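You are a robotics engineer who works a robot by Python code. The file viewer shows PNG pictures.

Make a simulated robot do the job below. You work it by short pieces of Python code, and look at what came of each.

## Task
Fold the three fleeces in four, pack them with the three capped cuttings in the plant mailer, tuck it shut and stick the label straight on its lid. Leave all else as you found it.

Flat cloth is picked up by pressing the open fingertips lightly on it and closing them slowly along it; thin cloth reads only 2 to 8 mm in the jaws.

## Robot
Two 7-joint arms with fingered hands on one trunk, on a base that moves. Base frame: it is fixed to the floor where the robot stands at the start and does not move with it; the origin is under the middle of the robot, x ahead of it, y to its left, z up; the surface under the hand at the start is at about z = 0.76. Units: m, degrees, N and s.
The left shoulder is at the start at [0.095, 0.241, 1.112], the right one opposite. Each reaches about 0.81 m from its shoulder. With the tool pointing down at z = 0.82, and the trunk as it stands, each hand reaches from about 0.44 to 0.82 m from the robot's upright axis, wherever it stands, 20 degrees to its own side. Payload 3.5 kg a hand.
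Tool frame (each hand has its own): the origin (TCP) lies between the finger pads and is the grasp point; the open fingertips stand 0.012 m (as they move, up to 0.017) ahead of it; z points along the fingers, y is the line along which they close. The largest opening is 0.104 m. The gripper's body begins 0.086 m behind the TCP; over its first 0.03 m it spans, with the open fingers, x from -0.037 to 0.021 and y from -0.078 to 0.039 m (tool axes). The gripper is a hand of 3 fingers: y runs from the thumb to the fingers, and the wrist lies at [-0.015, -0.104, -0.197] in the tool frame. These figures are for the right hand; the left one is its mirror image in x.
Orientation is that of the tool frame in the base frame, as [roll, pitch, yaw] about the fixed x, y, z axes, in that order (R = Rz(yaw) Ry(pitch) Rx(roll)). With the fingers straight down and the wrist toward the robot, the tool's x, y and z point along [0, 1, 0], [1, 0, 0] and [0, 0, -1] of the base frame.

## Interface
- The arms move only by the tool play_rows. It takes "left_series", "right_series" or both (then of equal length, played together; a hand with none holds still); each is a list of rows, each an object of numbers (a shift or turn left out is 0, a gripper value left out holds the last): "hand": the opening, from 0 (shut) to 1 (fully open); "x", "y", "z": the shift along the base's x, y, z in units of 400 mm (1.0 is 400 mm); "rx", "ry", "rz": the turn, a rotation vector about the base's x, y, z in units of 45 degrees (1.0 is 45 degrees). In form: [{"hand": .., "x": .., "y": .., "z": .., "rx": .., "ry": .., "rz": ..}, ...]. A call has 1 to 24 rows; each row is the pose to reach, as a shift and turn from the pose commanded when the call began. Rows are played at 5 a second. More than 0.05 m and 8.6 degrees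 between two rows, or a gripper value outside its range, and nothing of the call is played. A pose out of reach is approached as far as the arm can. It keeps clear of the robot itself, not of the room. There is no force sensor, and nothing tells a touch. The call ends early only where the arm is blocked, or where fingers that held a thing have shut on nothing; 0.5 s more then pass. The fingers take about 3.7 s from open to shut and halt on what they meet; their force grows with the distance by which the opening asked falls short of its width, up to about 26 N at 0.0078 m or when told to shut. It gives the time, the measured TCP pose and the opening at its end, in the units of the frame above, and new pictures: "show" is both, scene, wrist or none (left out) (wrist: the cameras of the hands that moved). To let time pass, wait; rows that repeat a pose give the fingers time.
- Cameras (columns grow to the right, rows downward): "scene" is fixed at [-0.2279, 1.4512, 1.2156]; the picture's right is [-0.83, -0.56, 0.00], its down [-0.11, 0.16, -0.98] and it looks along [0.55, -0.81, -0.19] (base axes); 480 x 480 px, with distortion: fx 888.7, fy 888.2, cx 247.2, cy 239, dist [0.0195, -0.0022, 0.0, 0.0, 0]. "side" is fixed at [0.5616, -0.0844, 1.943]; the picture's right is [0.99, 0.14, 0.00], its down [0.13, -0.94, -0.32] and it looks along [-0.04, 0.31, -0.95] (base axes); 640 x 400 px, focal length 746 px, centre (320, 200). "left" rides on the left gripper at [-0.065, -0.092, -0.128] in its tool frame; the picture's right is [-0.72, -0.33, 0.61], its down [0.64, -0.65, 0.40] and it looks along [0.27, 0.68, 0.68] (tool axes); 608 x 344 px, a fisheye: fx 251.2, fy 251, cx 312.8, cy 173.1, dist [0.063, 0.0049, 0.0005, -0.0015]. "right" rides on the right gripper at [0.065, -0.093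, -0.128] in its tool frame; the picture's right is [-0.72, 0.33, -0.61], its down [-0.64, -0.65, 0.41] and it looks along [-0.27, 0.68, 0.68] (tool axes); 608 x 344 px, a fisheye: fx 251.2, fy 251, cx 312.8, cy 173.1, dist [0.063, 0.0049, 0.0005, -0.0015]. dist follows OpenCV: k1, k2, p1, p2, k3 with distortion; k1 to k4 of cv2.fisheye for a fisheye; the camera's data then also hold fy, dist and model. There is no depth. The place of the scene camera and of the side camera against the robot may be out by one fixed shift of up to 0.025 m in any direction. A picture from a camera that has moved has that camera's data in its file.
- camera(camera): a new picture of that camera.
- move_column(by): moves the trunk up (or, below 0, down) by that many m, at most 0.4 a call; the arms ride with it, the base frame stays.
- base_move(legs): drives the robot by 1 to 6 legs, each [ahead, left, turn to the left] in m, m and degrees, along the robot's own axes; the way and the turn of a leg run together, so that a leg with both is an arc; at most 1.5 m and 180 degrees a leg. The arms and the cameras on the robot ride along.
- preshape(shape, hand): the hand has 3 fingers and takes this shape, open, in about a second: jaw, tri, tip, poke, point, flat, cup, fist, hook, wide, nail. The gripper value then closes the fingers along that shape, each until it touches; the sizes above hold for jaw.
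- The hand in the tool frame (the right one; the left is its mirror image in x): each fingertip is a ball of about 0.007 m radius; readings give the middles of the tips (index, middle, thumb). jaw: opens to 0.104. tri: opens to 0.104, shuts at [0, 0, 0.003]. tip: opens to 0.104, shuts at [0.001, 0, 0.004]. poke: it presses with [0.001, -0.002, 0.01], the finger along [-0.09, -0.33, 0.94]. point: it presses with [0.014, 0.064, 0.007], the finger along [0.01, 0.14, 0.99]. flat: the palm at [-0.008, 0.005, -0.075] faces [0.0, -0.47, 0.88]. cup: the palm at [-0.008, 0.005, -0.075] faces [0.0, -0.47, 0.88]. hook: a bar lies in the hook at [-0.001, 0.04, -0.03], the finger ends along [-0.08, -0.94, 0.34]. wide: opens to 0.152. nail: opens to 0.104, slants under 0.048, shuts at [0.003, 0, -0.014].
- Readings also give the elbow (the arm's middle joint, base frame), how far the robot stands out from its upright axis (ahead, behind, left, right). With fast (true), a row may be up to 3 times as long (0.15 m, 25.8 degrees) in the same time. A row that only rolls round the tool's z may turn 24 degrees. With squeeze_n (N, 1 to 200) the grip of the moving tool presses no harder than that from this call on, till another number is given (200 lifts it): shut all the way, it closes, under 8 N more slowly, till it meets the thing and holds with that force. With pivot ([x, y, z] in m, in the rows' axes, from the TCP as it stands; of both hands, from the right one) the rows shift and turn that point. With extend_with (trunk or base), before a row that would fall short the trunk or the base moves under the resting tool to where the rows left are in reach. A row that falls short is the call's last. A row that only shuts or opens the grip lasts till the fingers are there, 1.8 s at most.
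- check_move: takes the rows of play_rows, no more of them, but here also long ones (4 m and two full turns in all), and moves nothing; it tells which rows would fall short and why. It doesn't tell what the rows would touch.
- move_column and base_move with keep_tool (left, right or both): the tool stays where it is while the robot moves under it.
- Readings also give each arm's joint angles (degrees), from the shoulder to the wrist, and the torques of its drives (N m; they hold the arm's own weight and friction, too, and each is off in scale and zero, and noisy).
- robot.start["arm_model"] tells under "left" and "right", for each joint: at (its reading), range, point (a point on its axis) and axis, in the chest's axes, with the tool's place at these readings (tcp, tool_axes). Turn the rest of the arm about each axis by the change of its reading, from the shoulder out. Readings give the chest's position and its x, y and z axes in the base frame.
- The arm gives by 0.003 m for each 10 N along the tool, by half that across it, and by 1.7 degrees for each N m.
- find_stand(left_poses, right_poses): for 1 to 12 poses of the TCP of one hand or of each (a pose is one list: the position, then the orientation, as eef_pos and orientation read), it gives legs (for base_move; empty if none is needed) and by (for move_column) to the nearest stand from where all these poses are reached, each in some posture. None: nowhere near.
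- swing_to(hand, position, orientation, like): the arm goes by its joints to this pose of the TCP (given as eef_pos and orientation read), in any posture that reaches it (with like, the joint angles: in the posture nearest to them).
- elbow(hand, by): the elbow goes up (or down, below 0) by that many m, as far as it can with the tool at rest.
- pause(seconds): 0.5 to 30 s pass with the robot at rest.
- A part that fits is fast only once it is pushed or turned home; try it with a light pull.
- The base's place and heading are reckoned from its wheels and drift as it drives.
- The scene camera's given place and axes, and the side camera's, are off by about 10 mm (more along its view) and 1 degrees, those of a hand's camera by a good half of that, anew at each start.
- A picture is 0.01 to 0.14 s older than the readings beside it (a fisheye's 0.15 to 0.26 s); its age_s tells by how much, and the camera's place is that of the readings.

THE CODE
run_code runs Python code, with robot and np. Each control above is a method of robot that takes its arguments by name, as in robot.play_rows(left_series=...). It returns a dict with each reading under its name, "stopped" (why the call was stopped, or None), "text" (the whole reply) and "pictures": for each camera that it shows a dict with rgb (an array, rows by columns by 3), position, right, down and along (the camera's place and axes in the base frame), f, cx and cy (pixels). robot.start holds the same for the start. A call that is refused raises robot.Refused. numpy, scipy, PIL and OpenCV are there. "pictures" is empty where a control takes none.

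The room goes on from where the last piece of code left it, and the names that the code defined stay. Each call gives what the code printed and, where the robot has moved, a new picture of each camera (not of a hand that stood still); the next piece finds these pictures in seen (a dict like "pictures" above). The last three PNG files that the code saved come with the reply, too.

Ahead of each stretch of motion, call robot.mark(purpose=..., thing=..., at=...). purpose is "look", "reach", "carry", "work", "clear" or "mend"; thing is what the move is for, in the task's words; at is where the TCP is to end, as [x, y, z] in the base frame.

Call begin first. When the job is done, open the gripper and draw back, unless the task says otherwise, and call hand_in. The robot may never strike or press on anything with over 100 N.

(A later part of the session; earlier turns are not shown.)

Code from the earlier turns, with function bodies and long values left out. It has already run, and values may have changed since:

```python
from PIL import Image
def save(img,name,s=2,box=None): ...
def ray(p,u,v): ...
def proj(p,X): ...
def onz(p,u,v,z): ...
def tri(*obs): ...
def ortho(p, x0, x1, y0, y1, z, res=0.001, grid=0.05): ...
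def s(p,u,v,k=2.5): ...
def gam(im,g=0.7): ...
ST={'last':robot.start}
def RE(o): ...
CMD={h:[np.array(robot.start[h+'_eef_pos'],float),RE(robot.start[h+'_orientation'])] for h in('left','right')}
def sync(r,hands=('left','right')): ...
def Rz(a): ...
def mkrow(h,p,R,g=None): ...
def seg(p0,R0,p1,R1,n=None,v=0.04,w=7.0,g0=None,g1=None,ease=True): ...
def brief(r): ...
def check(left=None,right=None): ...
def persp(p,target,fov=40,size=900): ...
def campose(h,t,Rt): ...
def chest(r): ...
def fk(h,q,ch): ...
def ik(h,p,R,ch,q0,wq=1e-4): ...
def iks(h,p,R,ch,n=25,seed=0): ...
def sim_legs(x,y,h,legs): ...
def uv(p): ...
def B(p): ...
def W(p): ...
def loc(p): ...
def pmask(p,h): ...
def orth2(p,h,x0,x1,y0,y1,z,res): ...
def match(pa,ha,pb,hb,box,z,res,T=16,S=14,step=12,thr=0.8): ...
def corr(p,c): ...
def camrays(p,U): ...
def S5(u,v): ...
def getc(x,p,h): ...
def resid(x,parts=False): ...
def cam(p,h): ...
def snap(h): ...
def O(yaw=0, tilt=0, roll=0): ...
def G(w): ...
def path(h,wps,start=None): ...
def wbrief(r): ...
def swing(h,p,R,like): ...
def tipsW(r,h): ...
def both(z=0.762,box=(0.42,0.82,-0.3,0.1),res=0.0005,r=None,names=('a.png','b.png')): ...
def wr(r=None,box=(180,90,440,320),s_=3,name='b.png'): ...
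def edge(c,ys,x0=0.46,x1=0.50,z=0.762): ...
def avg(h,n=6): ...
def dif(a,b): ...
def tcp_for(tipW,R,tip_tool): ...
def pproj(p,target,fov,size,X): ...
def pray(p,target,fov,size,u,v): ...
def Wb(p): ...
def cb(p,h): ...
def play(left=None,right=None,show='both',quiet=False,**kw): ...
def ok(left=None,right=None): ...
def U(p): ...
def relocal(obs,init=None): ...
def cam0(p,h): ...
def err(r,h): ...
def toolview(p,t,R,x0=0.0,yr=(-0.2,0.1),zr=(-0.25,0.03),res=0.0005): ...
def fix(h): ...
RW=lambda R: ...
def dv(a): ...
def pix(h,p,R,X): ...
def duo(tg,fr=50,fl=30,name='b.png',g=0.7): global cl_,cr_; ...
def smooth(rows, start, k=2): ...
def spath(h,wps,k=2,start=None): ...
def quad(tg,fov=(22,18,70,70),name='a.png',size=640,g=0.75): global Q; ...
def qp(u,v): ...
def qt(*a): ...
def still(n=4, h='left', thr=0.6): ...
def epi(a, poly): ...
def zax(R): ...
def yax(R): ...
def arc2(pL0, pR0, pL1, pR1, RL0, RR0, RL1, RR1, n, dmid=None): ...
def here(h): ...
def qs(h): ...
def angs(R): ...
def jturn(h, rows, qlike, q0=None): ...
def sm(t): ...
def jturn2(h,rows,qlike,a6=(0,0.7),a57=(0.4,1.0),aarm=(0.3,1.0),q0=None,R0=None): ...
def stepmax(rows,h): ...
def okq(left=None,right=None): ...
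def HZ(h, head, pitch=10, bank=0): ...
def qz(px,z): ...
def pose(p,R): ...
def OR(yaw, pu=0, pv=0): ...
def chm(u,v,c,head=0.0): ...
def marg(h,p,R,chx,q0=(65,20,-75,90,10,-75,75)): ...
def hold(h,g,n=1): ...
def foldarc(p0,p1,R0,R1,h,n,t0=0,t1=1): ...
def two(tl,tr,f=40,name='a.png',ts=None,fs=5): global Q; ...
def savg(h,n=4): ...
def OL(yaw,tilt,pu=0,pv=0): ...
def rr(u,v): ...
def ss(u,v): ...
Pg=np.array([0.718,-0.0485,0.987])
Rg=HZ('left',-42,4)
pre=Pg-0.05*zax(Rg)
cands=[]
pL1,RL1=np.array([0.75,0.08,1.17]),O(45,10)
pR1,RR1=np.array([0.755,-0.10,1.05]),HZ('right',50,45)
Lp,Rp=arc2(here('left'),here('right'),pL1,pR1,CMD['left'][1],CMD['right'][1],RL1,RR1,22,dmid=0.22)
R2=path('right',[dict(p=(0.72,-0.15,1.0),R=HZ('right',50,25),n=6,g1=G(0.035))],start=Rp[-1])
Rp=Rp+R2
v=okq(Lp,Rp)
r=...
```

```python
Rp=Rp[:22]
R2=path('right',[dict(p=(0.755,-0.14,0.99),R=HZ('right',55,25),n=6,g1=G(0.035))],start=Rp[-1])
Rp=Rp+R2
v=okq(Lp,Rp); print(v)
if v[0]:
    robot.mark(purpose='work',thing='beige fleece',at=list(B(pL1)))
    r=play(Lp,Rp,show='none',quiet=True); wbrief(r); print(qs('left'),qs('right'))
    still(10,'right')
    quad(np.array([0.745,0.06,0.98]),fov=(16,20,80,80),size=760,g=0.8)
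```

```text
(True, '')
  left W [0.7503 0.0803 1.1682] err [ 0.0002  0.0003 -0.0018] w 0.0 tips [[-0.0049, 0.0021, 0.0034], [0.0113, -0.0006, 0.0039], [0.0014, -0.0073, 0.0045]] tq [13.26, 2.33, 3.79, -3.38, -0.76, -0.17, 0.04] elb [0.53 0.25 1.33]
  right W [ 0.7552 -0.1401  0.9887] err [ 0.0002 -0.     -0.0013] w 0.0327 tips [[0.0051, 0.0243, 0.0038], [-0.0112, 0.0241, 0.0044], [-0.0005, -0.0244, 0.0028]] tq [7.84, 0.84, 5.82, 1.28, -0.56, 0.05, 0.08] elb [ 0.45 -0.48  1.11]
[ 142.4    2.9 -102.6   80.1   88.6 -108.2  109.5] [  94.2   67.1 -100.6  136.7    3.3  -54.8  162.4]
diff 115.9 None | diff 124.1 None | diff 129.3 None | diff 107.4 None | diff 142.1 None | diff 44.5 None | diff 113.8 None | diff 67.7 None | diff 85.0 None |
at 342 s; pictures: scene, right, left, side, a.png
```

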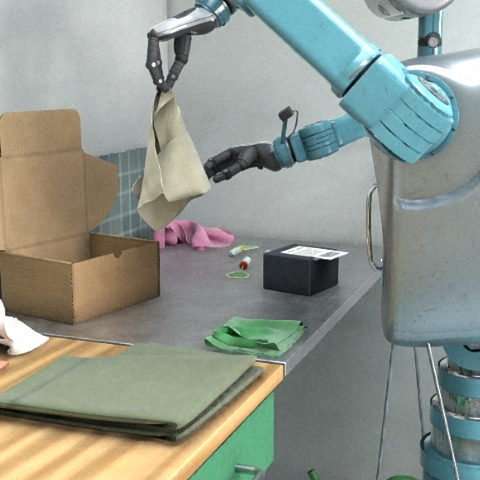

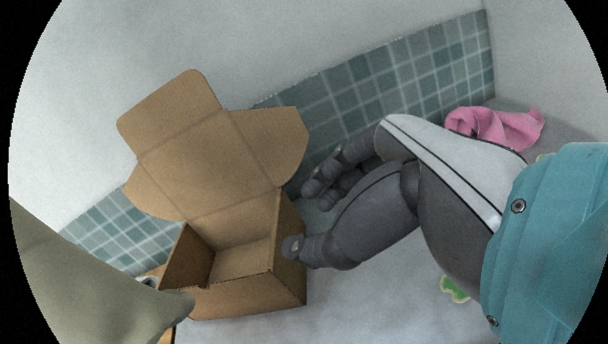

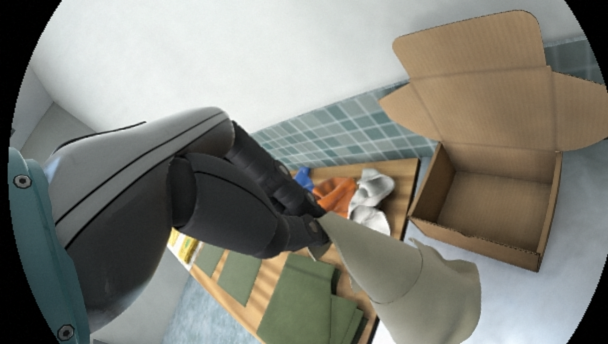

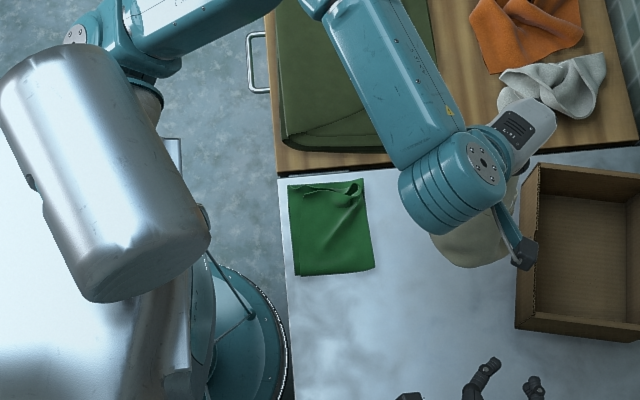

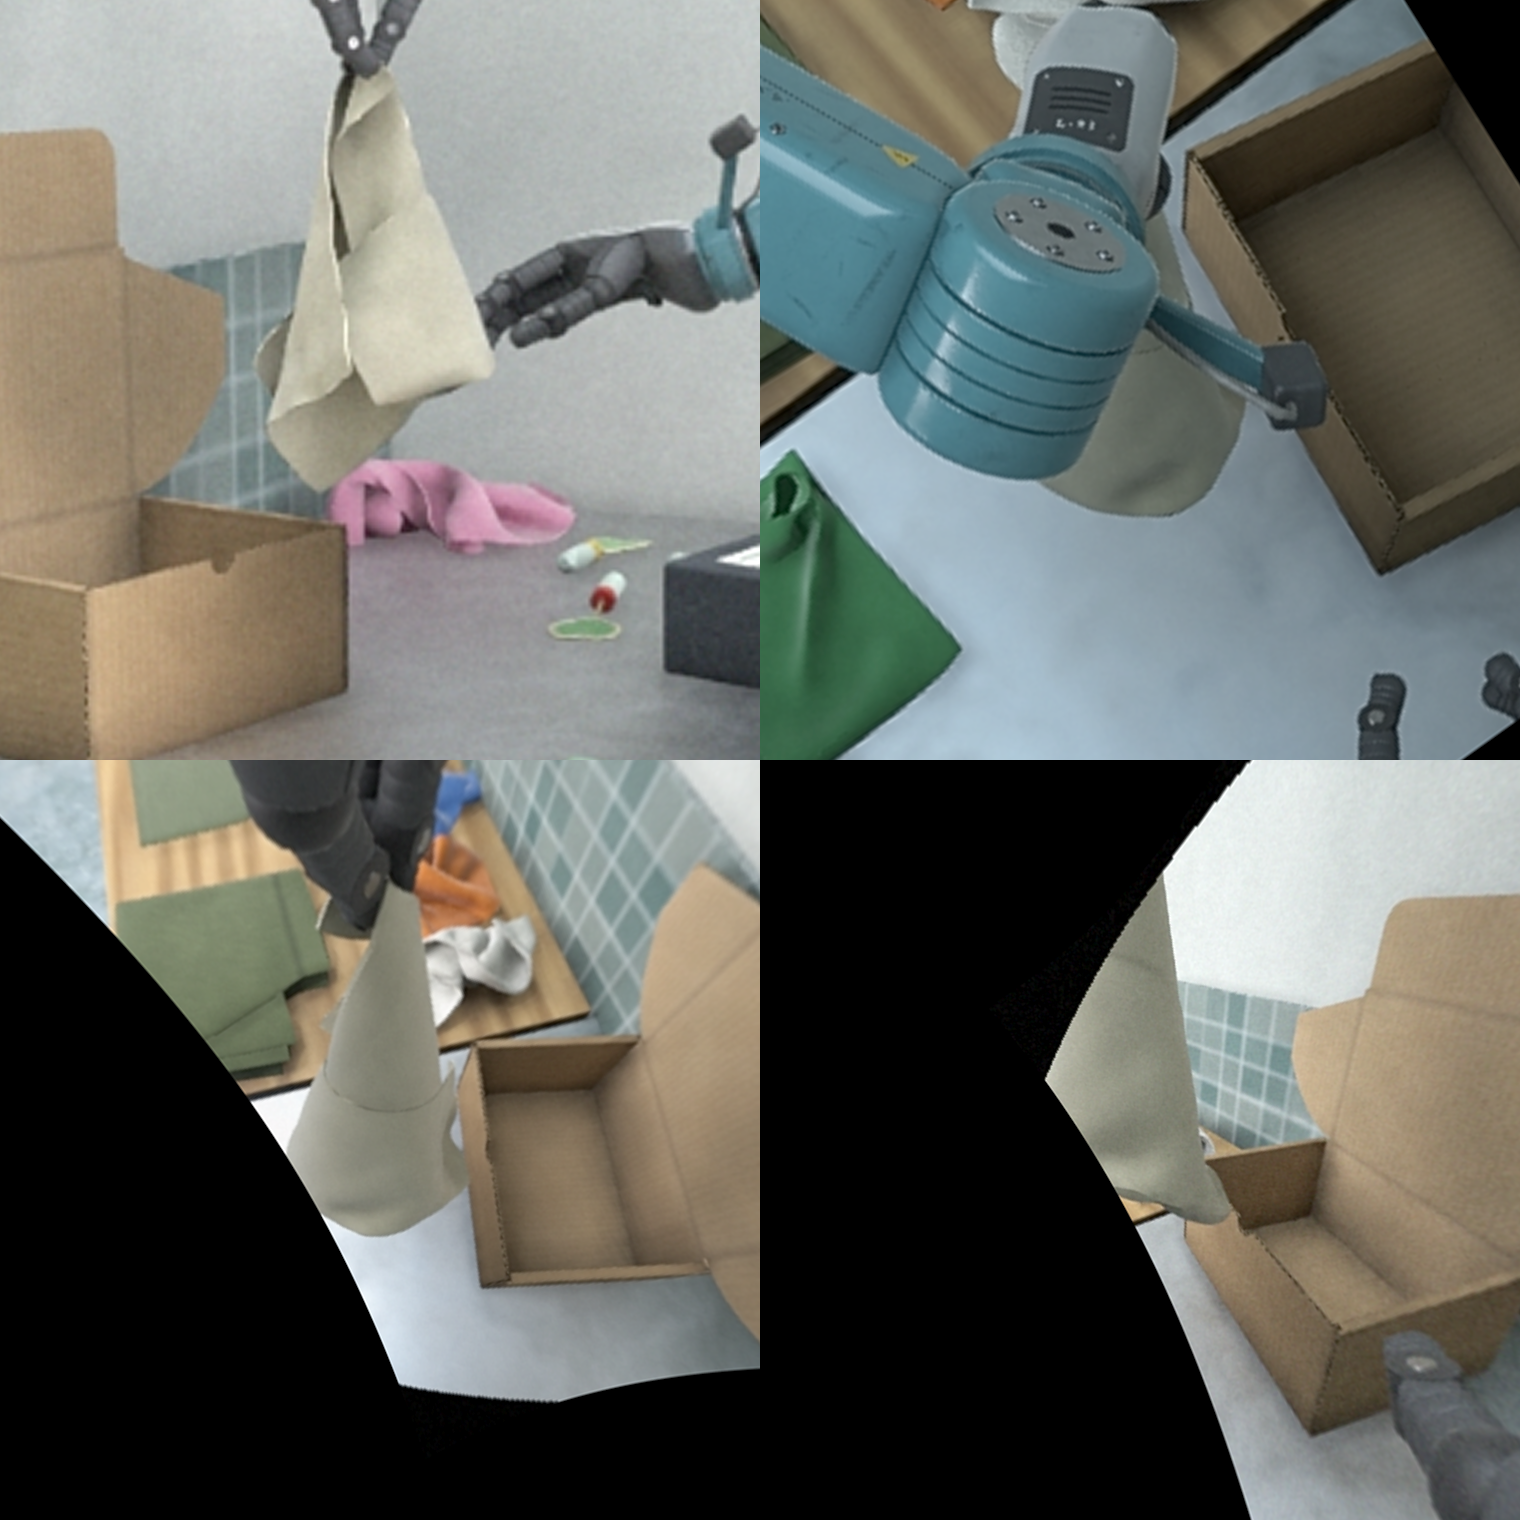

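```python
still(14,'right')
Q={'tg':np.array([0.745,0.07,1.04]),'size':800}
cs=savg('scene',3);cl=savg('left',2);cr=savg('right',2);cd=fix('side')
Q.update(scene=(cs,11.5),side=(cd,16),left=(cl,70),right=(cr,75))
ims=[gam(persp(Q[h][0],Q['tg'],Q[h][1],800),0.9) for h in('scene','side','left','right')]
Image.fromarray(np.concatenate([np.concatenate(ims[:2],1),np.concatenate(ims[2:],1)],0)).save('a.png')
```

```text
diff 14.2 None | diff 12.6 None | diff 12.8 None | diff 15.2 None | diff 13.8 None | diff 8.7 None | diff 14.0 None | diff 12.0 None | diff 22.4 None | diff 26.2 None | diff 4.4 None | diff 4.7 None | diff 13.0 None |
at 346 s; pictures: a.png
```

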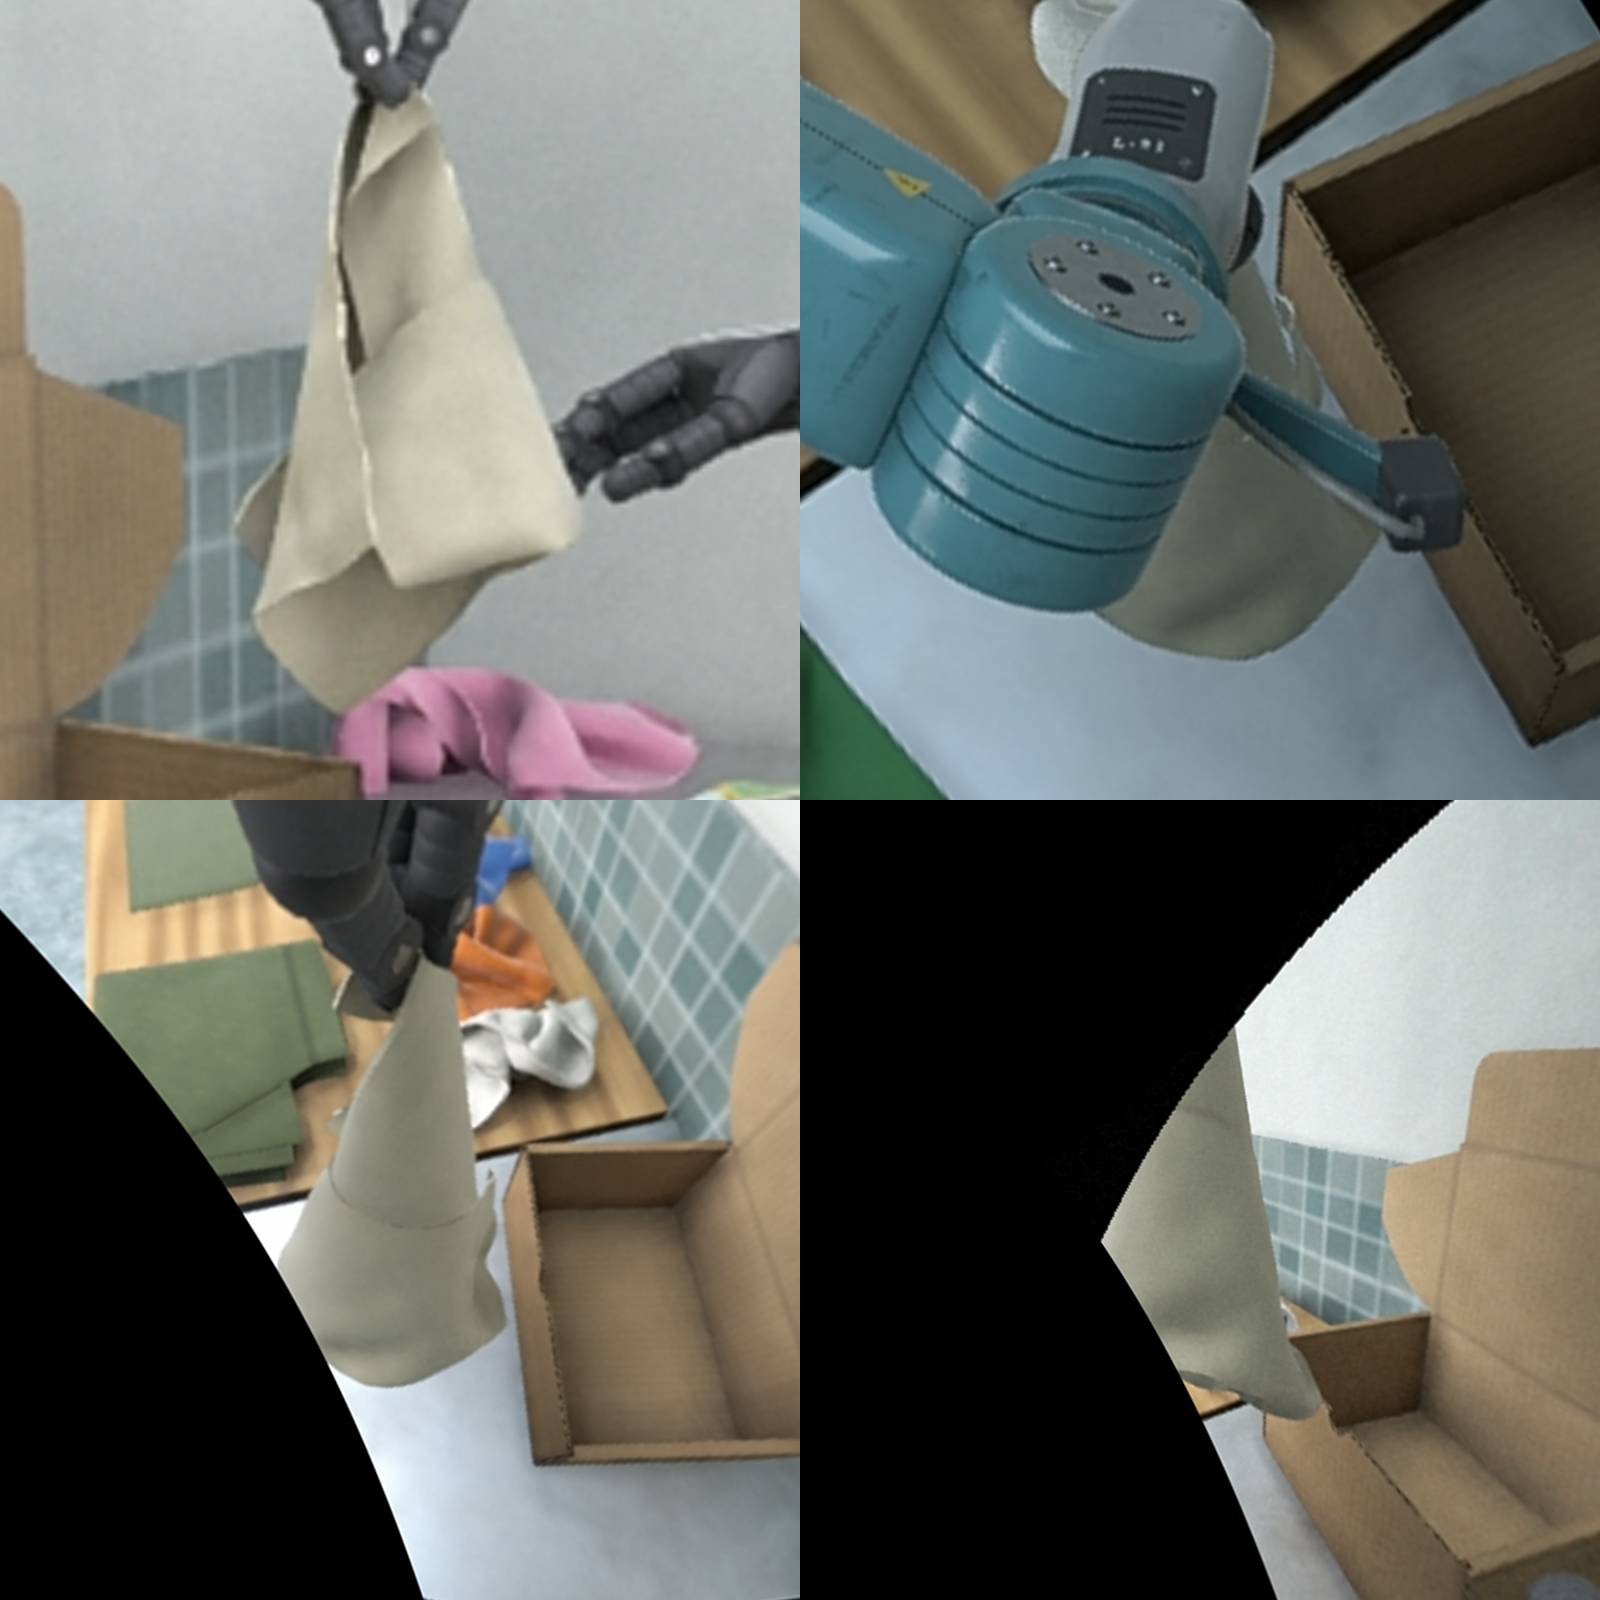

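```python
print('B',qt((490,1170),(280,460)), qt((490,1170),(1290,295)), qt((280,460),(1290,295)))
print('B side',qt((237,520),(503,1320)), qt((237,520),(497,1200)))
print('C',qt((372,545),(335,1115)))
print('cuff hem near',qt((480,280),(332,1170)),qt((480,280),(1175,1100)))
print('cuff hem right',qt((430,1228),(1215,1115)), qt((470,1215),(1252,1122)))
print('fold right',qt((380,1385),(1240,660)), qt((503,1325),(1380,540)), qt((503,1325),(1315,1410)))
quad(np.array([0.78,0.09,1.0]),fov=(7,8,32,40),size=760,g=0.9)
```

```text
B (array([0.7938, 0.084 , 1.017 ]), [0.0038, 0.0038]) (array([0.8016, 0.0903, 1.0094]), [0.0016, 0.0016]) (array([0.7953, 0.0849, 1.0175]), [0.0056, 0.0056])
B side (array([0.811 , 0.0299, 0.9766]), [0.0243, 0.0243]) (array([0.8067, 0.0826, 0.9895]), [0.0029, 0.0029])
C (array([0.723 , 0.1516, 0.9967]), [0.0049, 0.0049])
cuff hem near (array([0.7158, 0.064 , 1.0875]), [0.002, 0.002]) (array([0.7206, 0.0497, 1.0895]), [0.0036, 0.0036])
cuff hem right (array([0.7417, 0.0371, 1.0861]), [0.0063, 0.0063]) (array([0.7603, 0.0391, 1.0821]), [0.004, 0.004])
fold right (array([0.7173, 0.0099, 0.9428]), [0.0021, 0.0021]) (array([0.8725, 0.0875, 0.6237]), [0.0004, 0.0004]) (array([0.7994, 0.0291, 0.9196]), [0.0023, 0.0023])
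at 346 s; pictures: a.png
```

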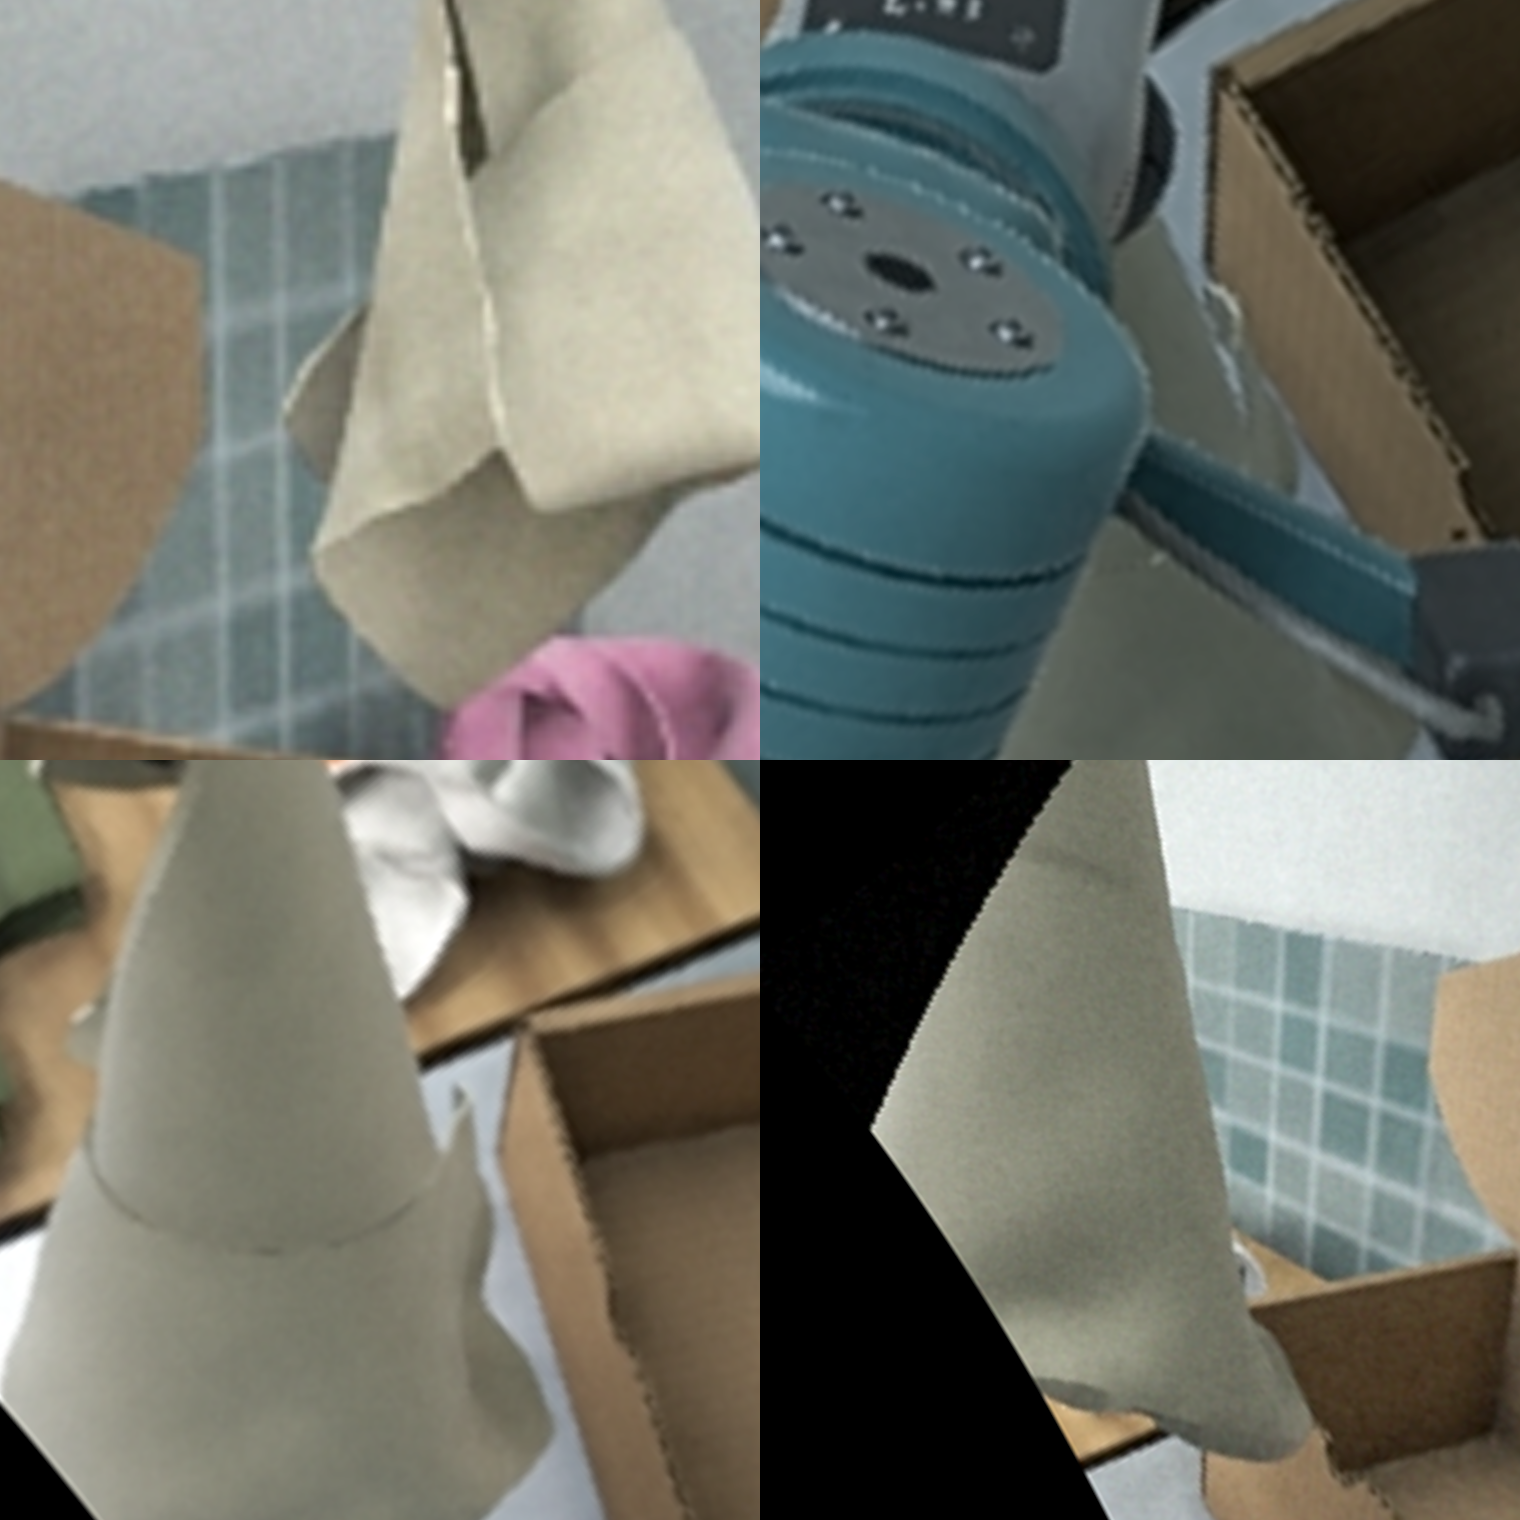

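```python
Lp0=None
for pL1,RL1 in (((0.78,0.07,1.15),OL(100,0,20)),((0.78,0.07,1.15),OL(90,0,20)),((0.77,0.08,1.13),OL(100,0,25))):
    ax=np.array(pL1); yaw=100 if RL1 is not None else 0
    for hd in (45,60):
        C=ax+[-0.078,0.02,-0.17]; Rg=HZ('right',hd,10); st=C-0.06*zax(Rg)
        Lp=path('left',[dict(p=pL1,R=RL1,n=14)])
        Rp=spath('right',[dict(p=(0.70,-0.07,0.98),R=HZ('right',55,15),n=5),dict(p=st,R=Rg,n=6),dict(p=C,n=3)],k=1)
        print(pL1,hd,okq(Lp,Rp))
```

```text
(0.78, 0.07, 1.15) 45 (False, "right hand would fall short: row 11, 12 (row 11: the arm would meet the robot's body; short by 0.021 m and 2.0 degrees; another posture of the arm reaches the last pose; ")
(0.78, 0.07, 1.15) 60 (True, '')
(0.78, 0.07, 1.15) 45 (False, "right hand would fall short: row 11, 12 (row 11: the arm would meet the robot's body; short by 0.021 m and 2.0 degrees; another posture of the arm reaches the last pose; ")
(0.78, 0.07, 1.15) 60 (True, '')
(0.77, 0.08, 1.13) 45 (False, "right hand would fall short: row 10, 11, 12, 13 (row 10: the arm would meet the robot's body; short by 0.014 m and 1.0 degrees; another posture of the arm reaches the las")
(0.77, 0.08, 1.13) 60 (True, '')
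at 346 s; pictures: scene, side
```

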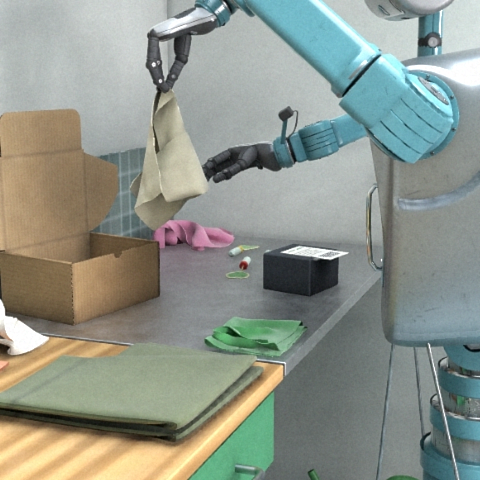

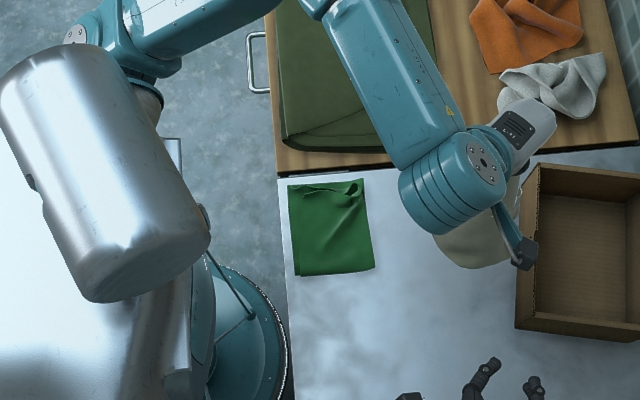

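```python
for pL1,RL1 in (((0.785,0.07,1.16),OL(110,0,20)),((0.785,0.07,1.16),OL(100,0,20)),((0.78,0.07,1.15),OL(100,0,20))):
    Lp=path('left',[dict(p=pL1,R=RL1,n=14)])
    Rp=spath('right',[dict(p=(0.715,-0.085,0.985),R=HZ('right',58,15),n=6),dict(p=(0.685,-0.02,0.985),R=HZ('right',62,10),n=7,ease=True)],k=1)
    v=okq(Lp,Rp); print(v)
    if v[0]: break
if v[0]:
    robot.mark(purpose='mend',thing='beige fleece',at=list(Rp[-1][0]))
    r=play(Lp,Rp,show='none',quiet=True); wbrief(r); print(qs('left'),qs('right'))
    still(10,'right')
    quad(np.array([0.75,0.07,1.02]),fov=(11.5,16,75,80),size=760,g=0.9)
```

```text
(True, '')
  left W [0.785  0.0698 1.1589] err [ 0.     -0.0002 -0.0011] w 0.0 tips [[-0.0049, 0.0021, 0.0034], [0.011, -0.0021, 0.0044], [-0.0003, -0.0068, 0.0042]] tq [14.45, 4.42, 1.51, -3.6, -0.5, -0.1, 0.08] elb [0.53 0.15 1.3 ]
  right W [ 0.6856 -0.0197  0.9843] err [ 0.0005  0.0004 -0.0007] w 0.0327 tips [[0.0051, 0.0243, 0.0038], [-0.0112, 0.0241, 0.0044], [-0.0005, -0.0244, 0.0028]] tq [7.64, 2.49, 4.82, 3.48, -0.67, 0.16, -0.04] elb [ 0.47 -0.42  0.98]
[ 139.7  -18.3 -126.2   36.1  118.3 -115.5  152.2] [ 56.1  48.3 -78.4 141.9 -23.5 -65.4 161.5]
diff 16.9 None | diff 8.4 None | diff 4.5 None | diff 16.0 None | diff 11.4 None | diff 19.9 None | diff 7.7 None | diff 15.9 None | diff 15.4 None |
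at 349 s; pictures: scene, right, left, side, a.png
```

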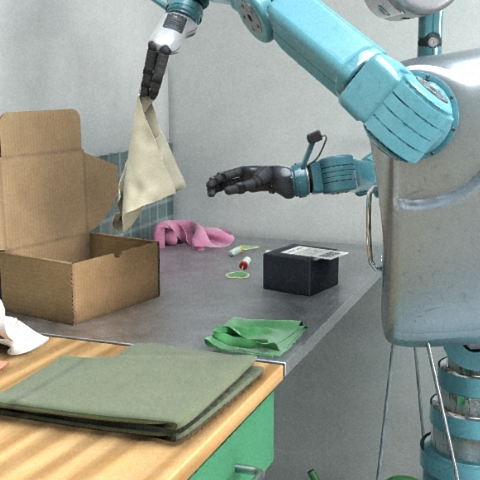

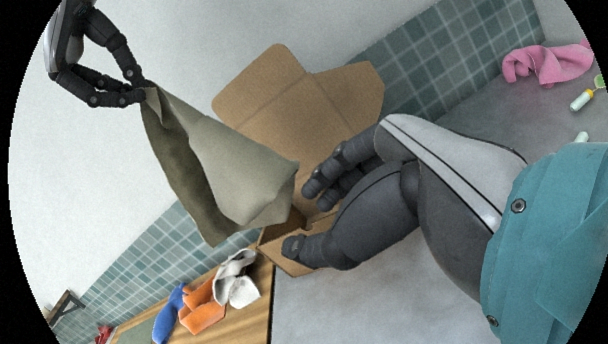

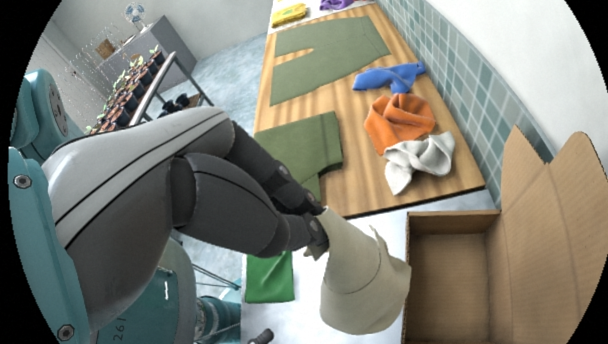

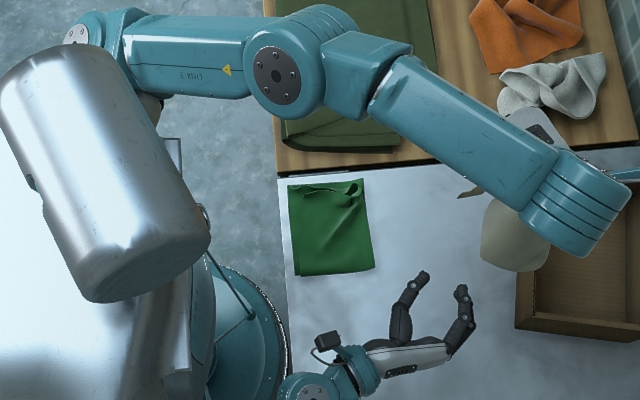

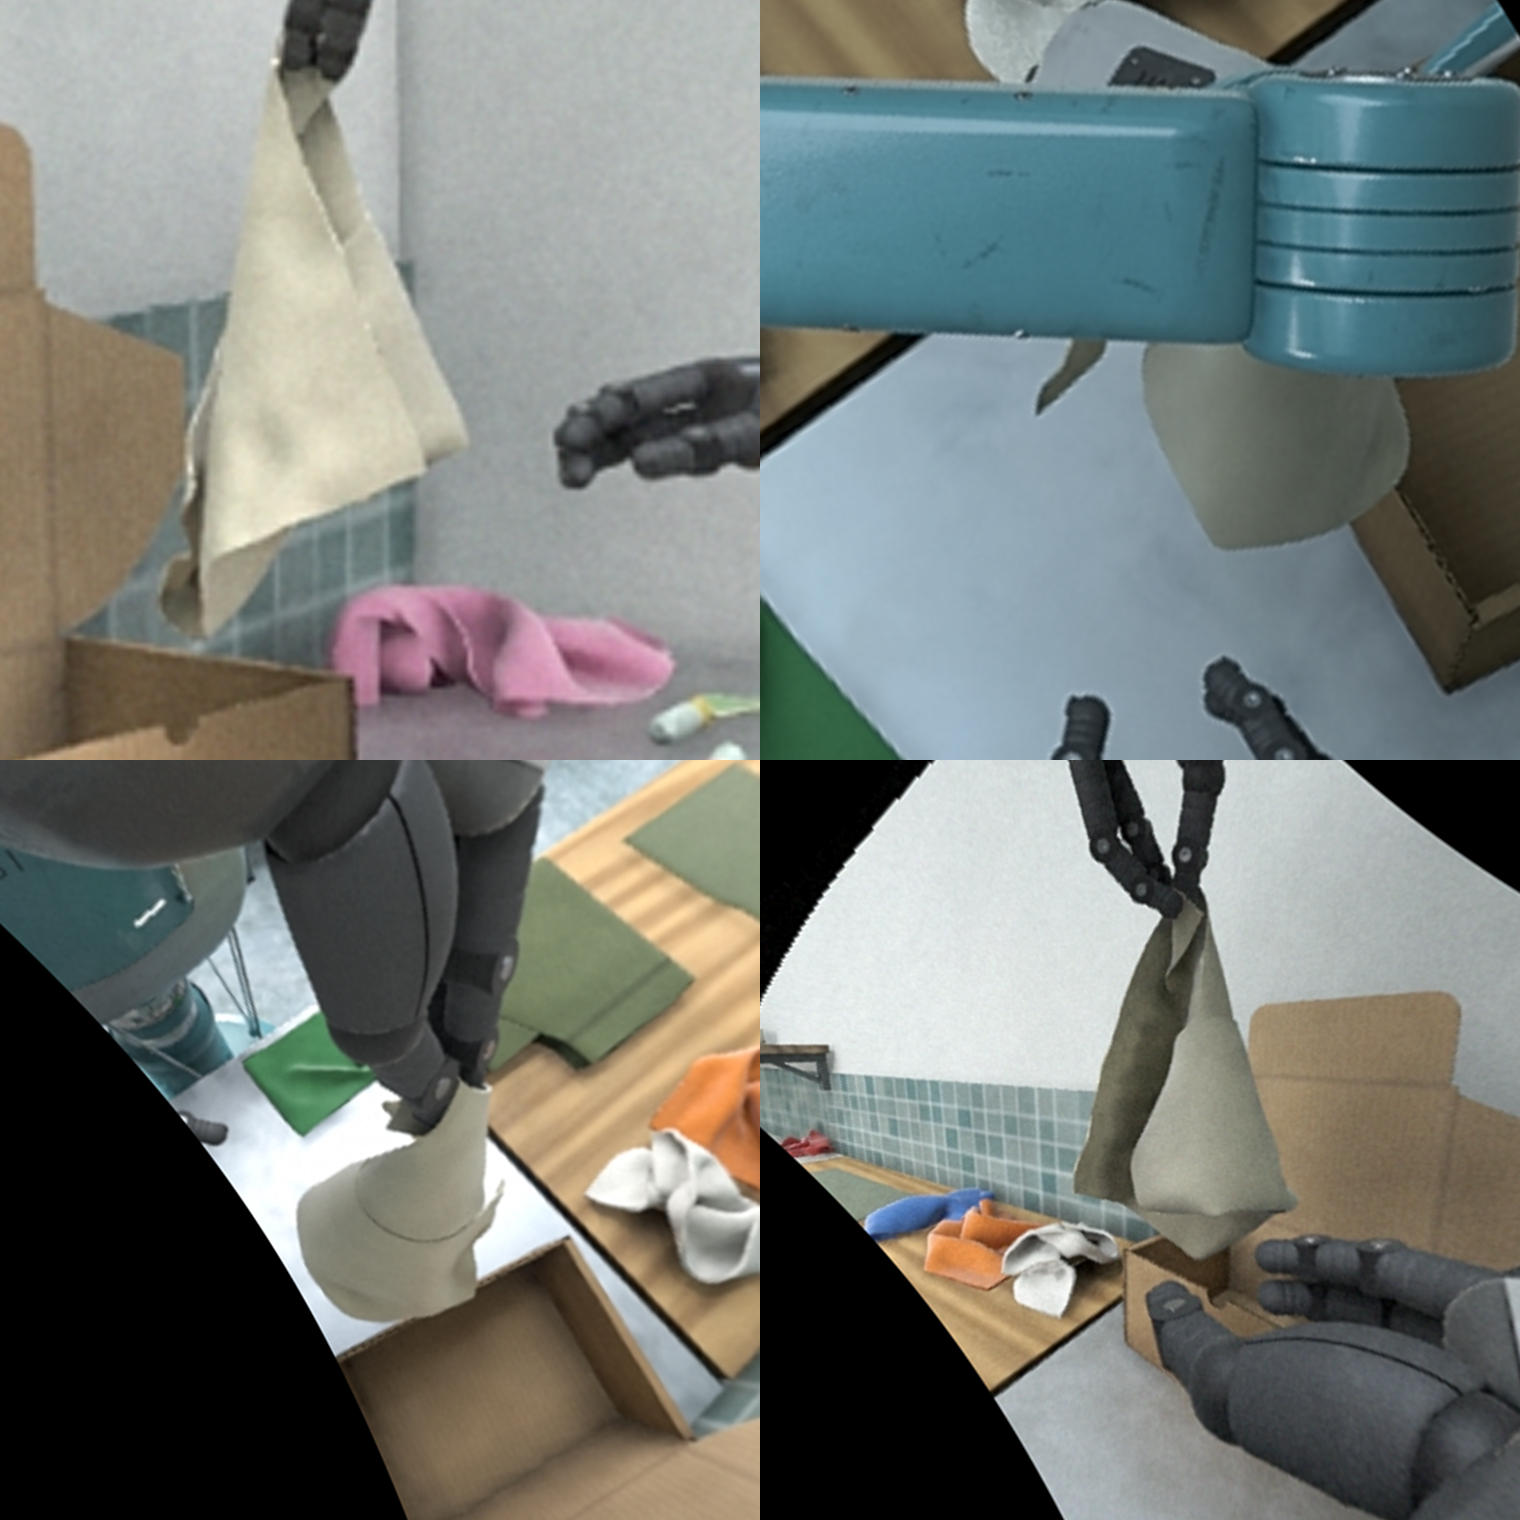

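```python
C_=qt((425,466),(1038,412),(1074,1190)); print(C_)
print('bottom hem',epi((1105,1200),[(425,466),(350,500),(290,530)]),epi((1130,1203),[(425,466),(350,500),(290,530)]))
print('up hem',epi((1090,1130),[(425,466),(370,330)]), epi((1085,1160),[(425,466),(370,330)]))
print('cuff',qt((468,440),(1215,548),(1215,1215)))
for hd in (35,42,50):
    Rg=HZ('right',hd,8); Pg=C_[0]+[0.017,0.003,0.012]
    Rp=spath('right',[dict(p=Pg+[-0.04,-0.018,0],R=Rg,n=6),dict(p=Pg,n=4)],k=1); print(hd,okq(None,Rp))
```

```text
(array([0.7191, 0.0939, 0.9908]), [0.0016, 0.0009, 0.0017])
bottom hem (array([0.7262, 0.0775, 0.9872]), [0.0005, 0.0005]) (array([0.7324, 0.0645, 0.9856]), [0.0011, 0.0011])
up hem (array([0.7343, 0.0948, 1.0253]), [0.0001, 0.0001]) (array([0.7278, 0.0933, 1.0091]), [0.0003, 0.0003])
cuff (array([0.7362, 0.0117, 0.9891]), [0.0006, 0.0015, 0.0016])
35 (True, '')
42 (True, '')
50 (True, '')
at 349 s; pictures: scene, side
```

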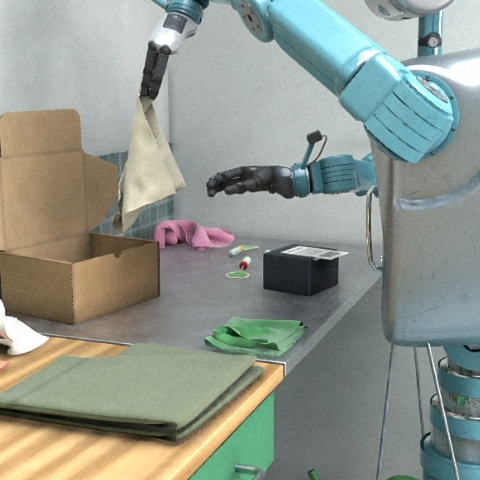

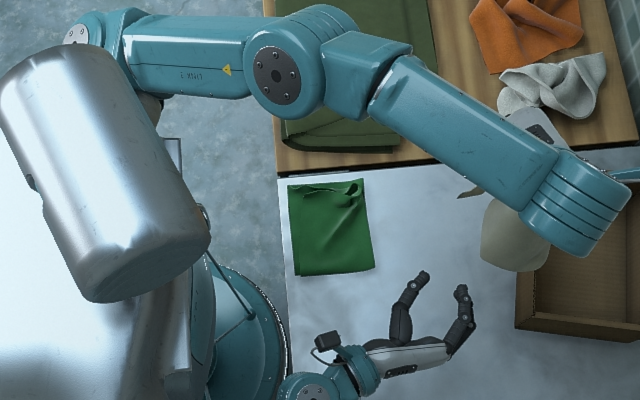

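```python
Rg=HZ('right',33,15); Pg=np.array([0.735,0.094,0.999])
Rp=spath('right',[dict(p=Pg+[-0.05,-0.012,0.005],R=Rg,n=7,g0=G(0.033),g1=G(0.024)),dict(p=Pg,n=5)],k=1)
if ok(None,Rp):
    robot.mark(purpose='reach',thing='beige fleece',at=list(B(Pg)))
    r=play(None,Rp,show='none',quiet=True); wbrief(r); print(qs('right'))
    quad(Pg,fov=(6,9,35,40),size=700,g=0.8)
```

```text
left W [0.7851 0.0699 1.1585] err [ 0.0001 -0.0001 -0.0015] w 0.0 tips [[-0.0049, 0.0021, 0.0034], [0.011, -0.0021, 0.0044], [-0.0003, -0.0068, 0.0042]] tq [14.12, 3.97, 1.28, -3.95, -0.55, -0.19, 0.06] elb [0.53 0.15 1.3 ]
  right W [0.7359 0.0942 0.9983] err [ 0.0008  0.0004 -0.0007] w 0.0244 tips [[0.0052, 0.0195, 0.0044], [-0.0104, 0.0187, 0.005], [0.0001, -0.0194, 0.0028]] tq [9.05, -4.07, 3.95, 3.6, -0.59, 0.33, -0.03] elb [ 0.52 -0.18  0.92]
[  53.7   -1.6  -72.8  111.9  -37.1 -104.1  144.2]
at 352 s; pictures: scene, right, side, a.png
```

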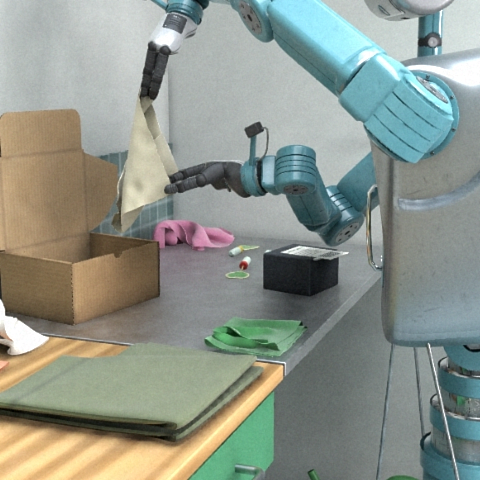

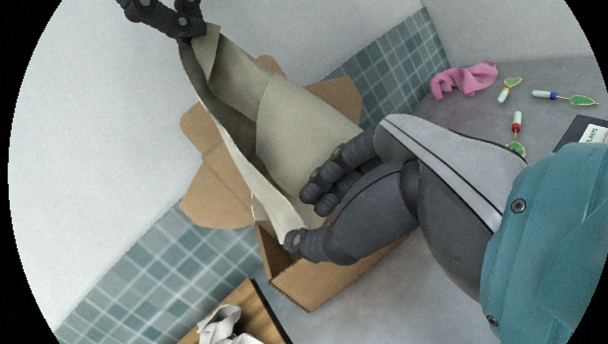

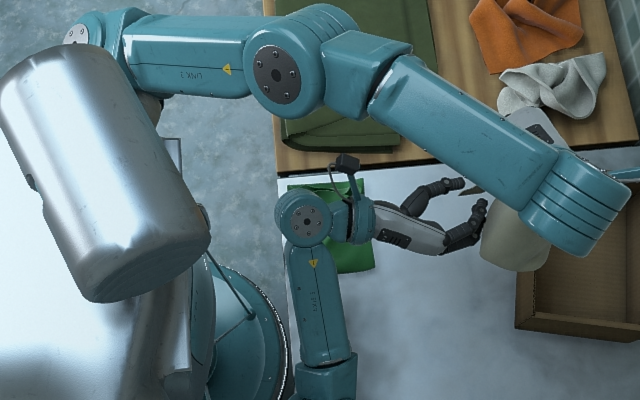

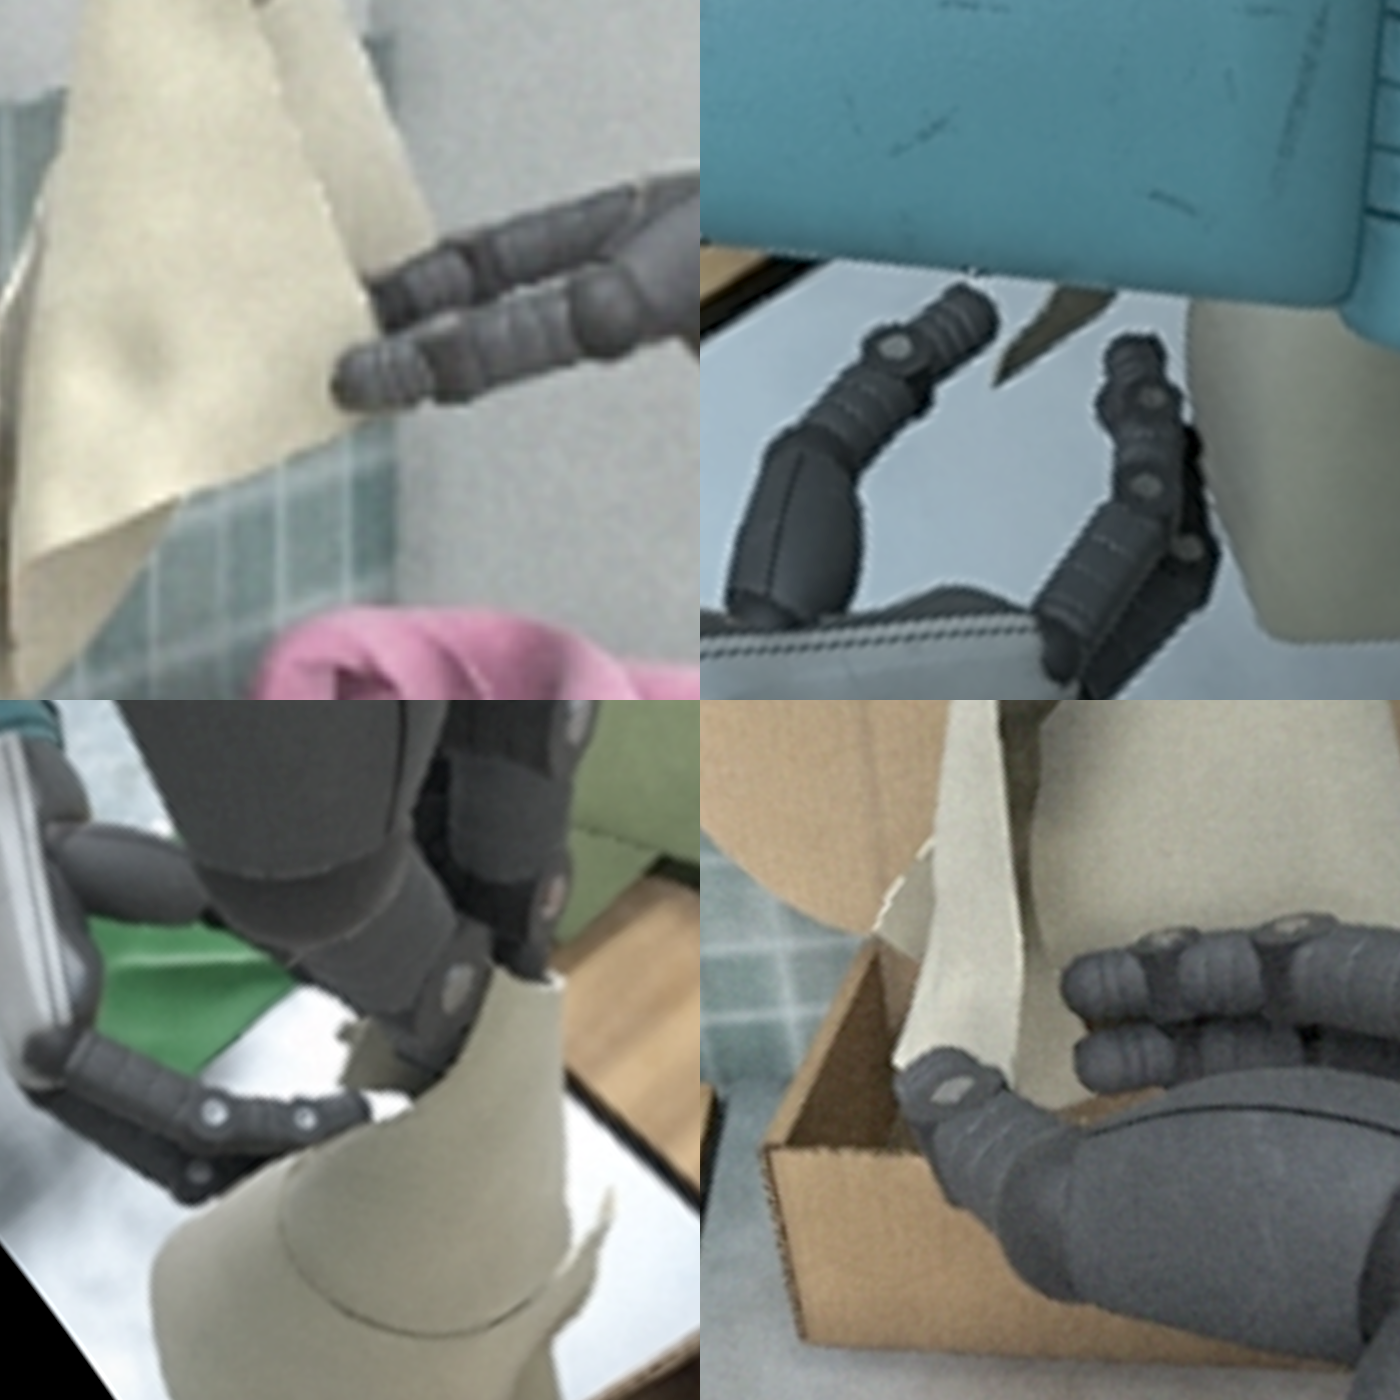

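```python
import inspect
wbrief(ST['last'])
quad([0.72,0.094,1.0])
```

```text
  left W [0.7851 0.0699 1.1585] err [ 0.0001 -0.0001 -0.0015] w 0.0 tips [[-0.0049, 0.0021, 0.0034], [0.011, -0.0021, 0.0044], [-0.0003, -0.0068, 0.0042]] tq [14.12, 3.97, 1.28, -3.95, -0.55, -0.19, 0.06] elb [0.53 0.15 1.3 ]
  right W [0.7359 0.0942 0.9983] err [ 0.0008  0.0004 -0.0007] w 0.0244 tips [[0.0052, 0.0195, 0.0044], [-0.0104, 0.0187, 0.005], [0.0001, -0.0194, 0.0028]] tq [9.05, -4.07, 3.95, 3.6, -0.59, 0.33, -0.03] elb [ 0.52 -0.18  0.92]
at 352 s; pictures: a.png
```

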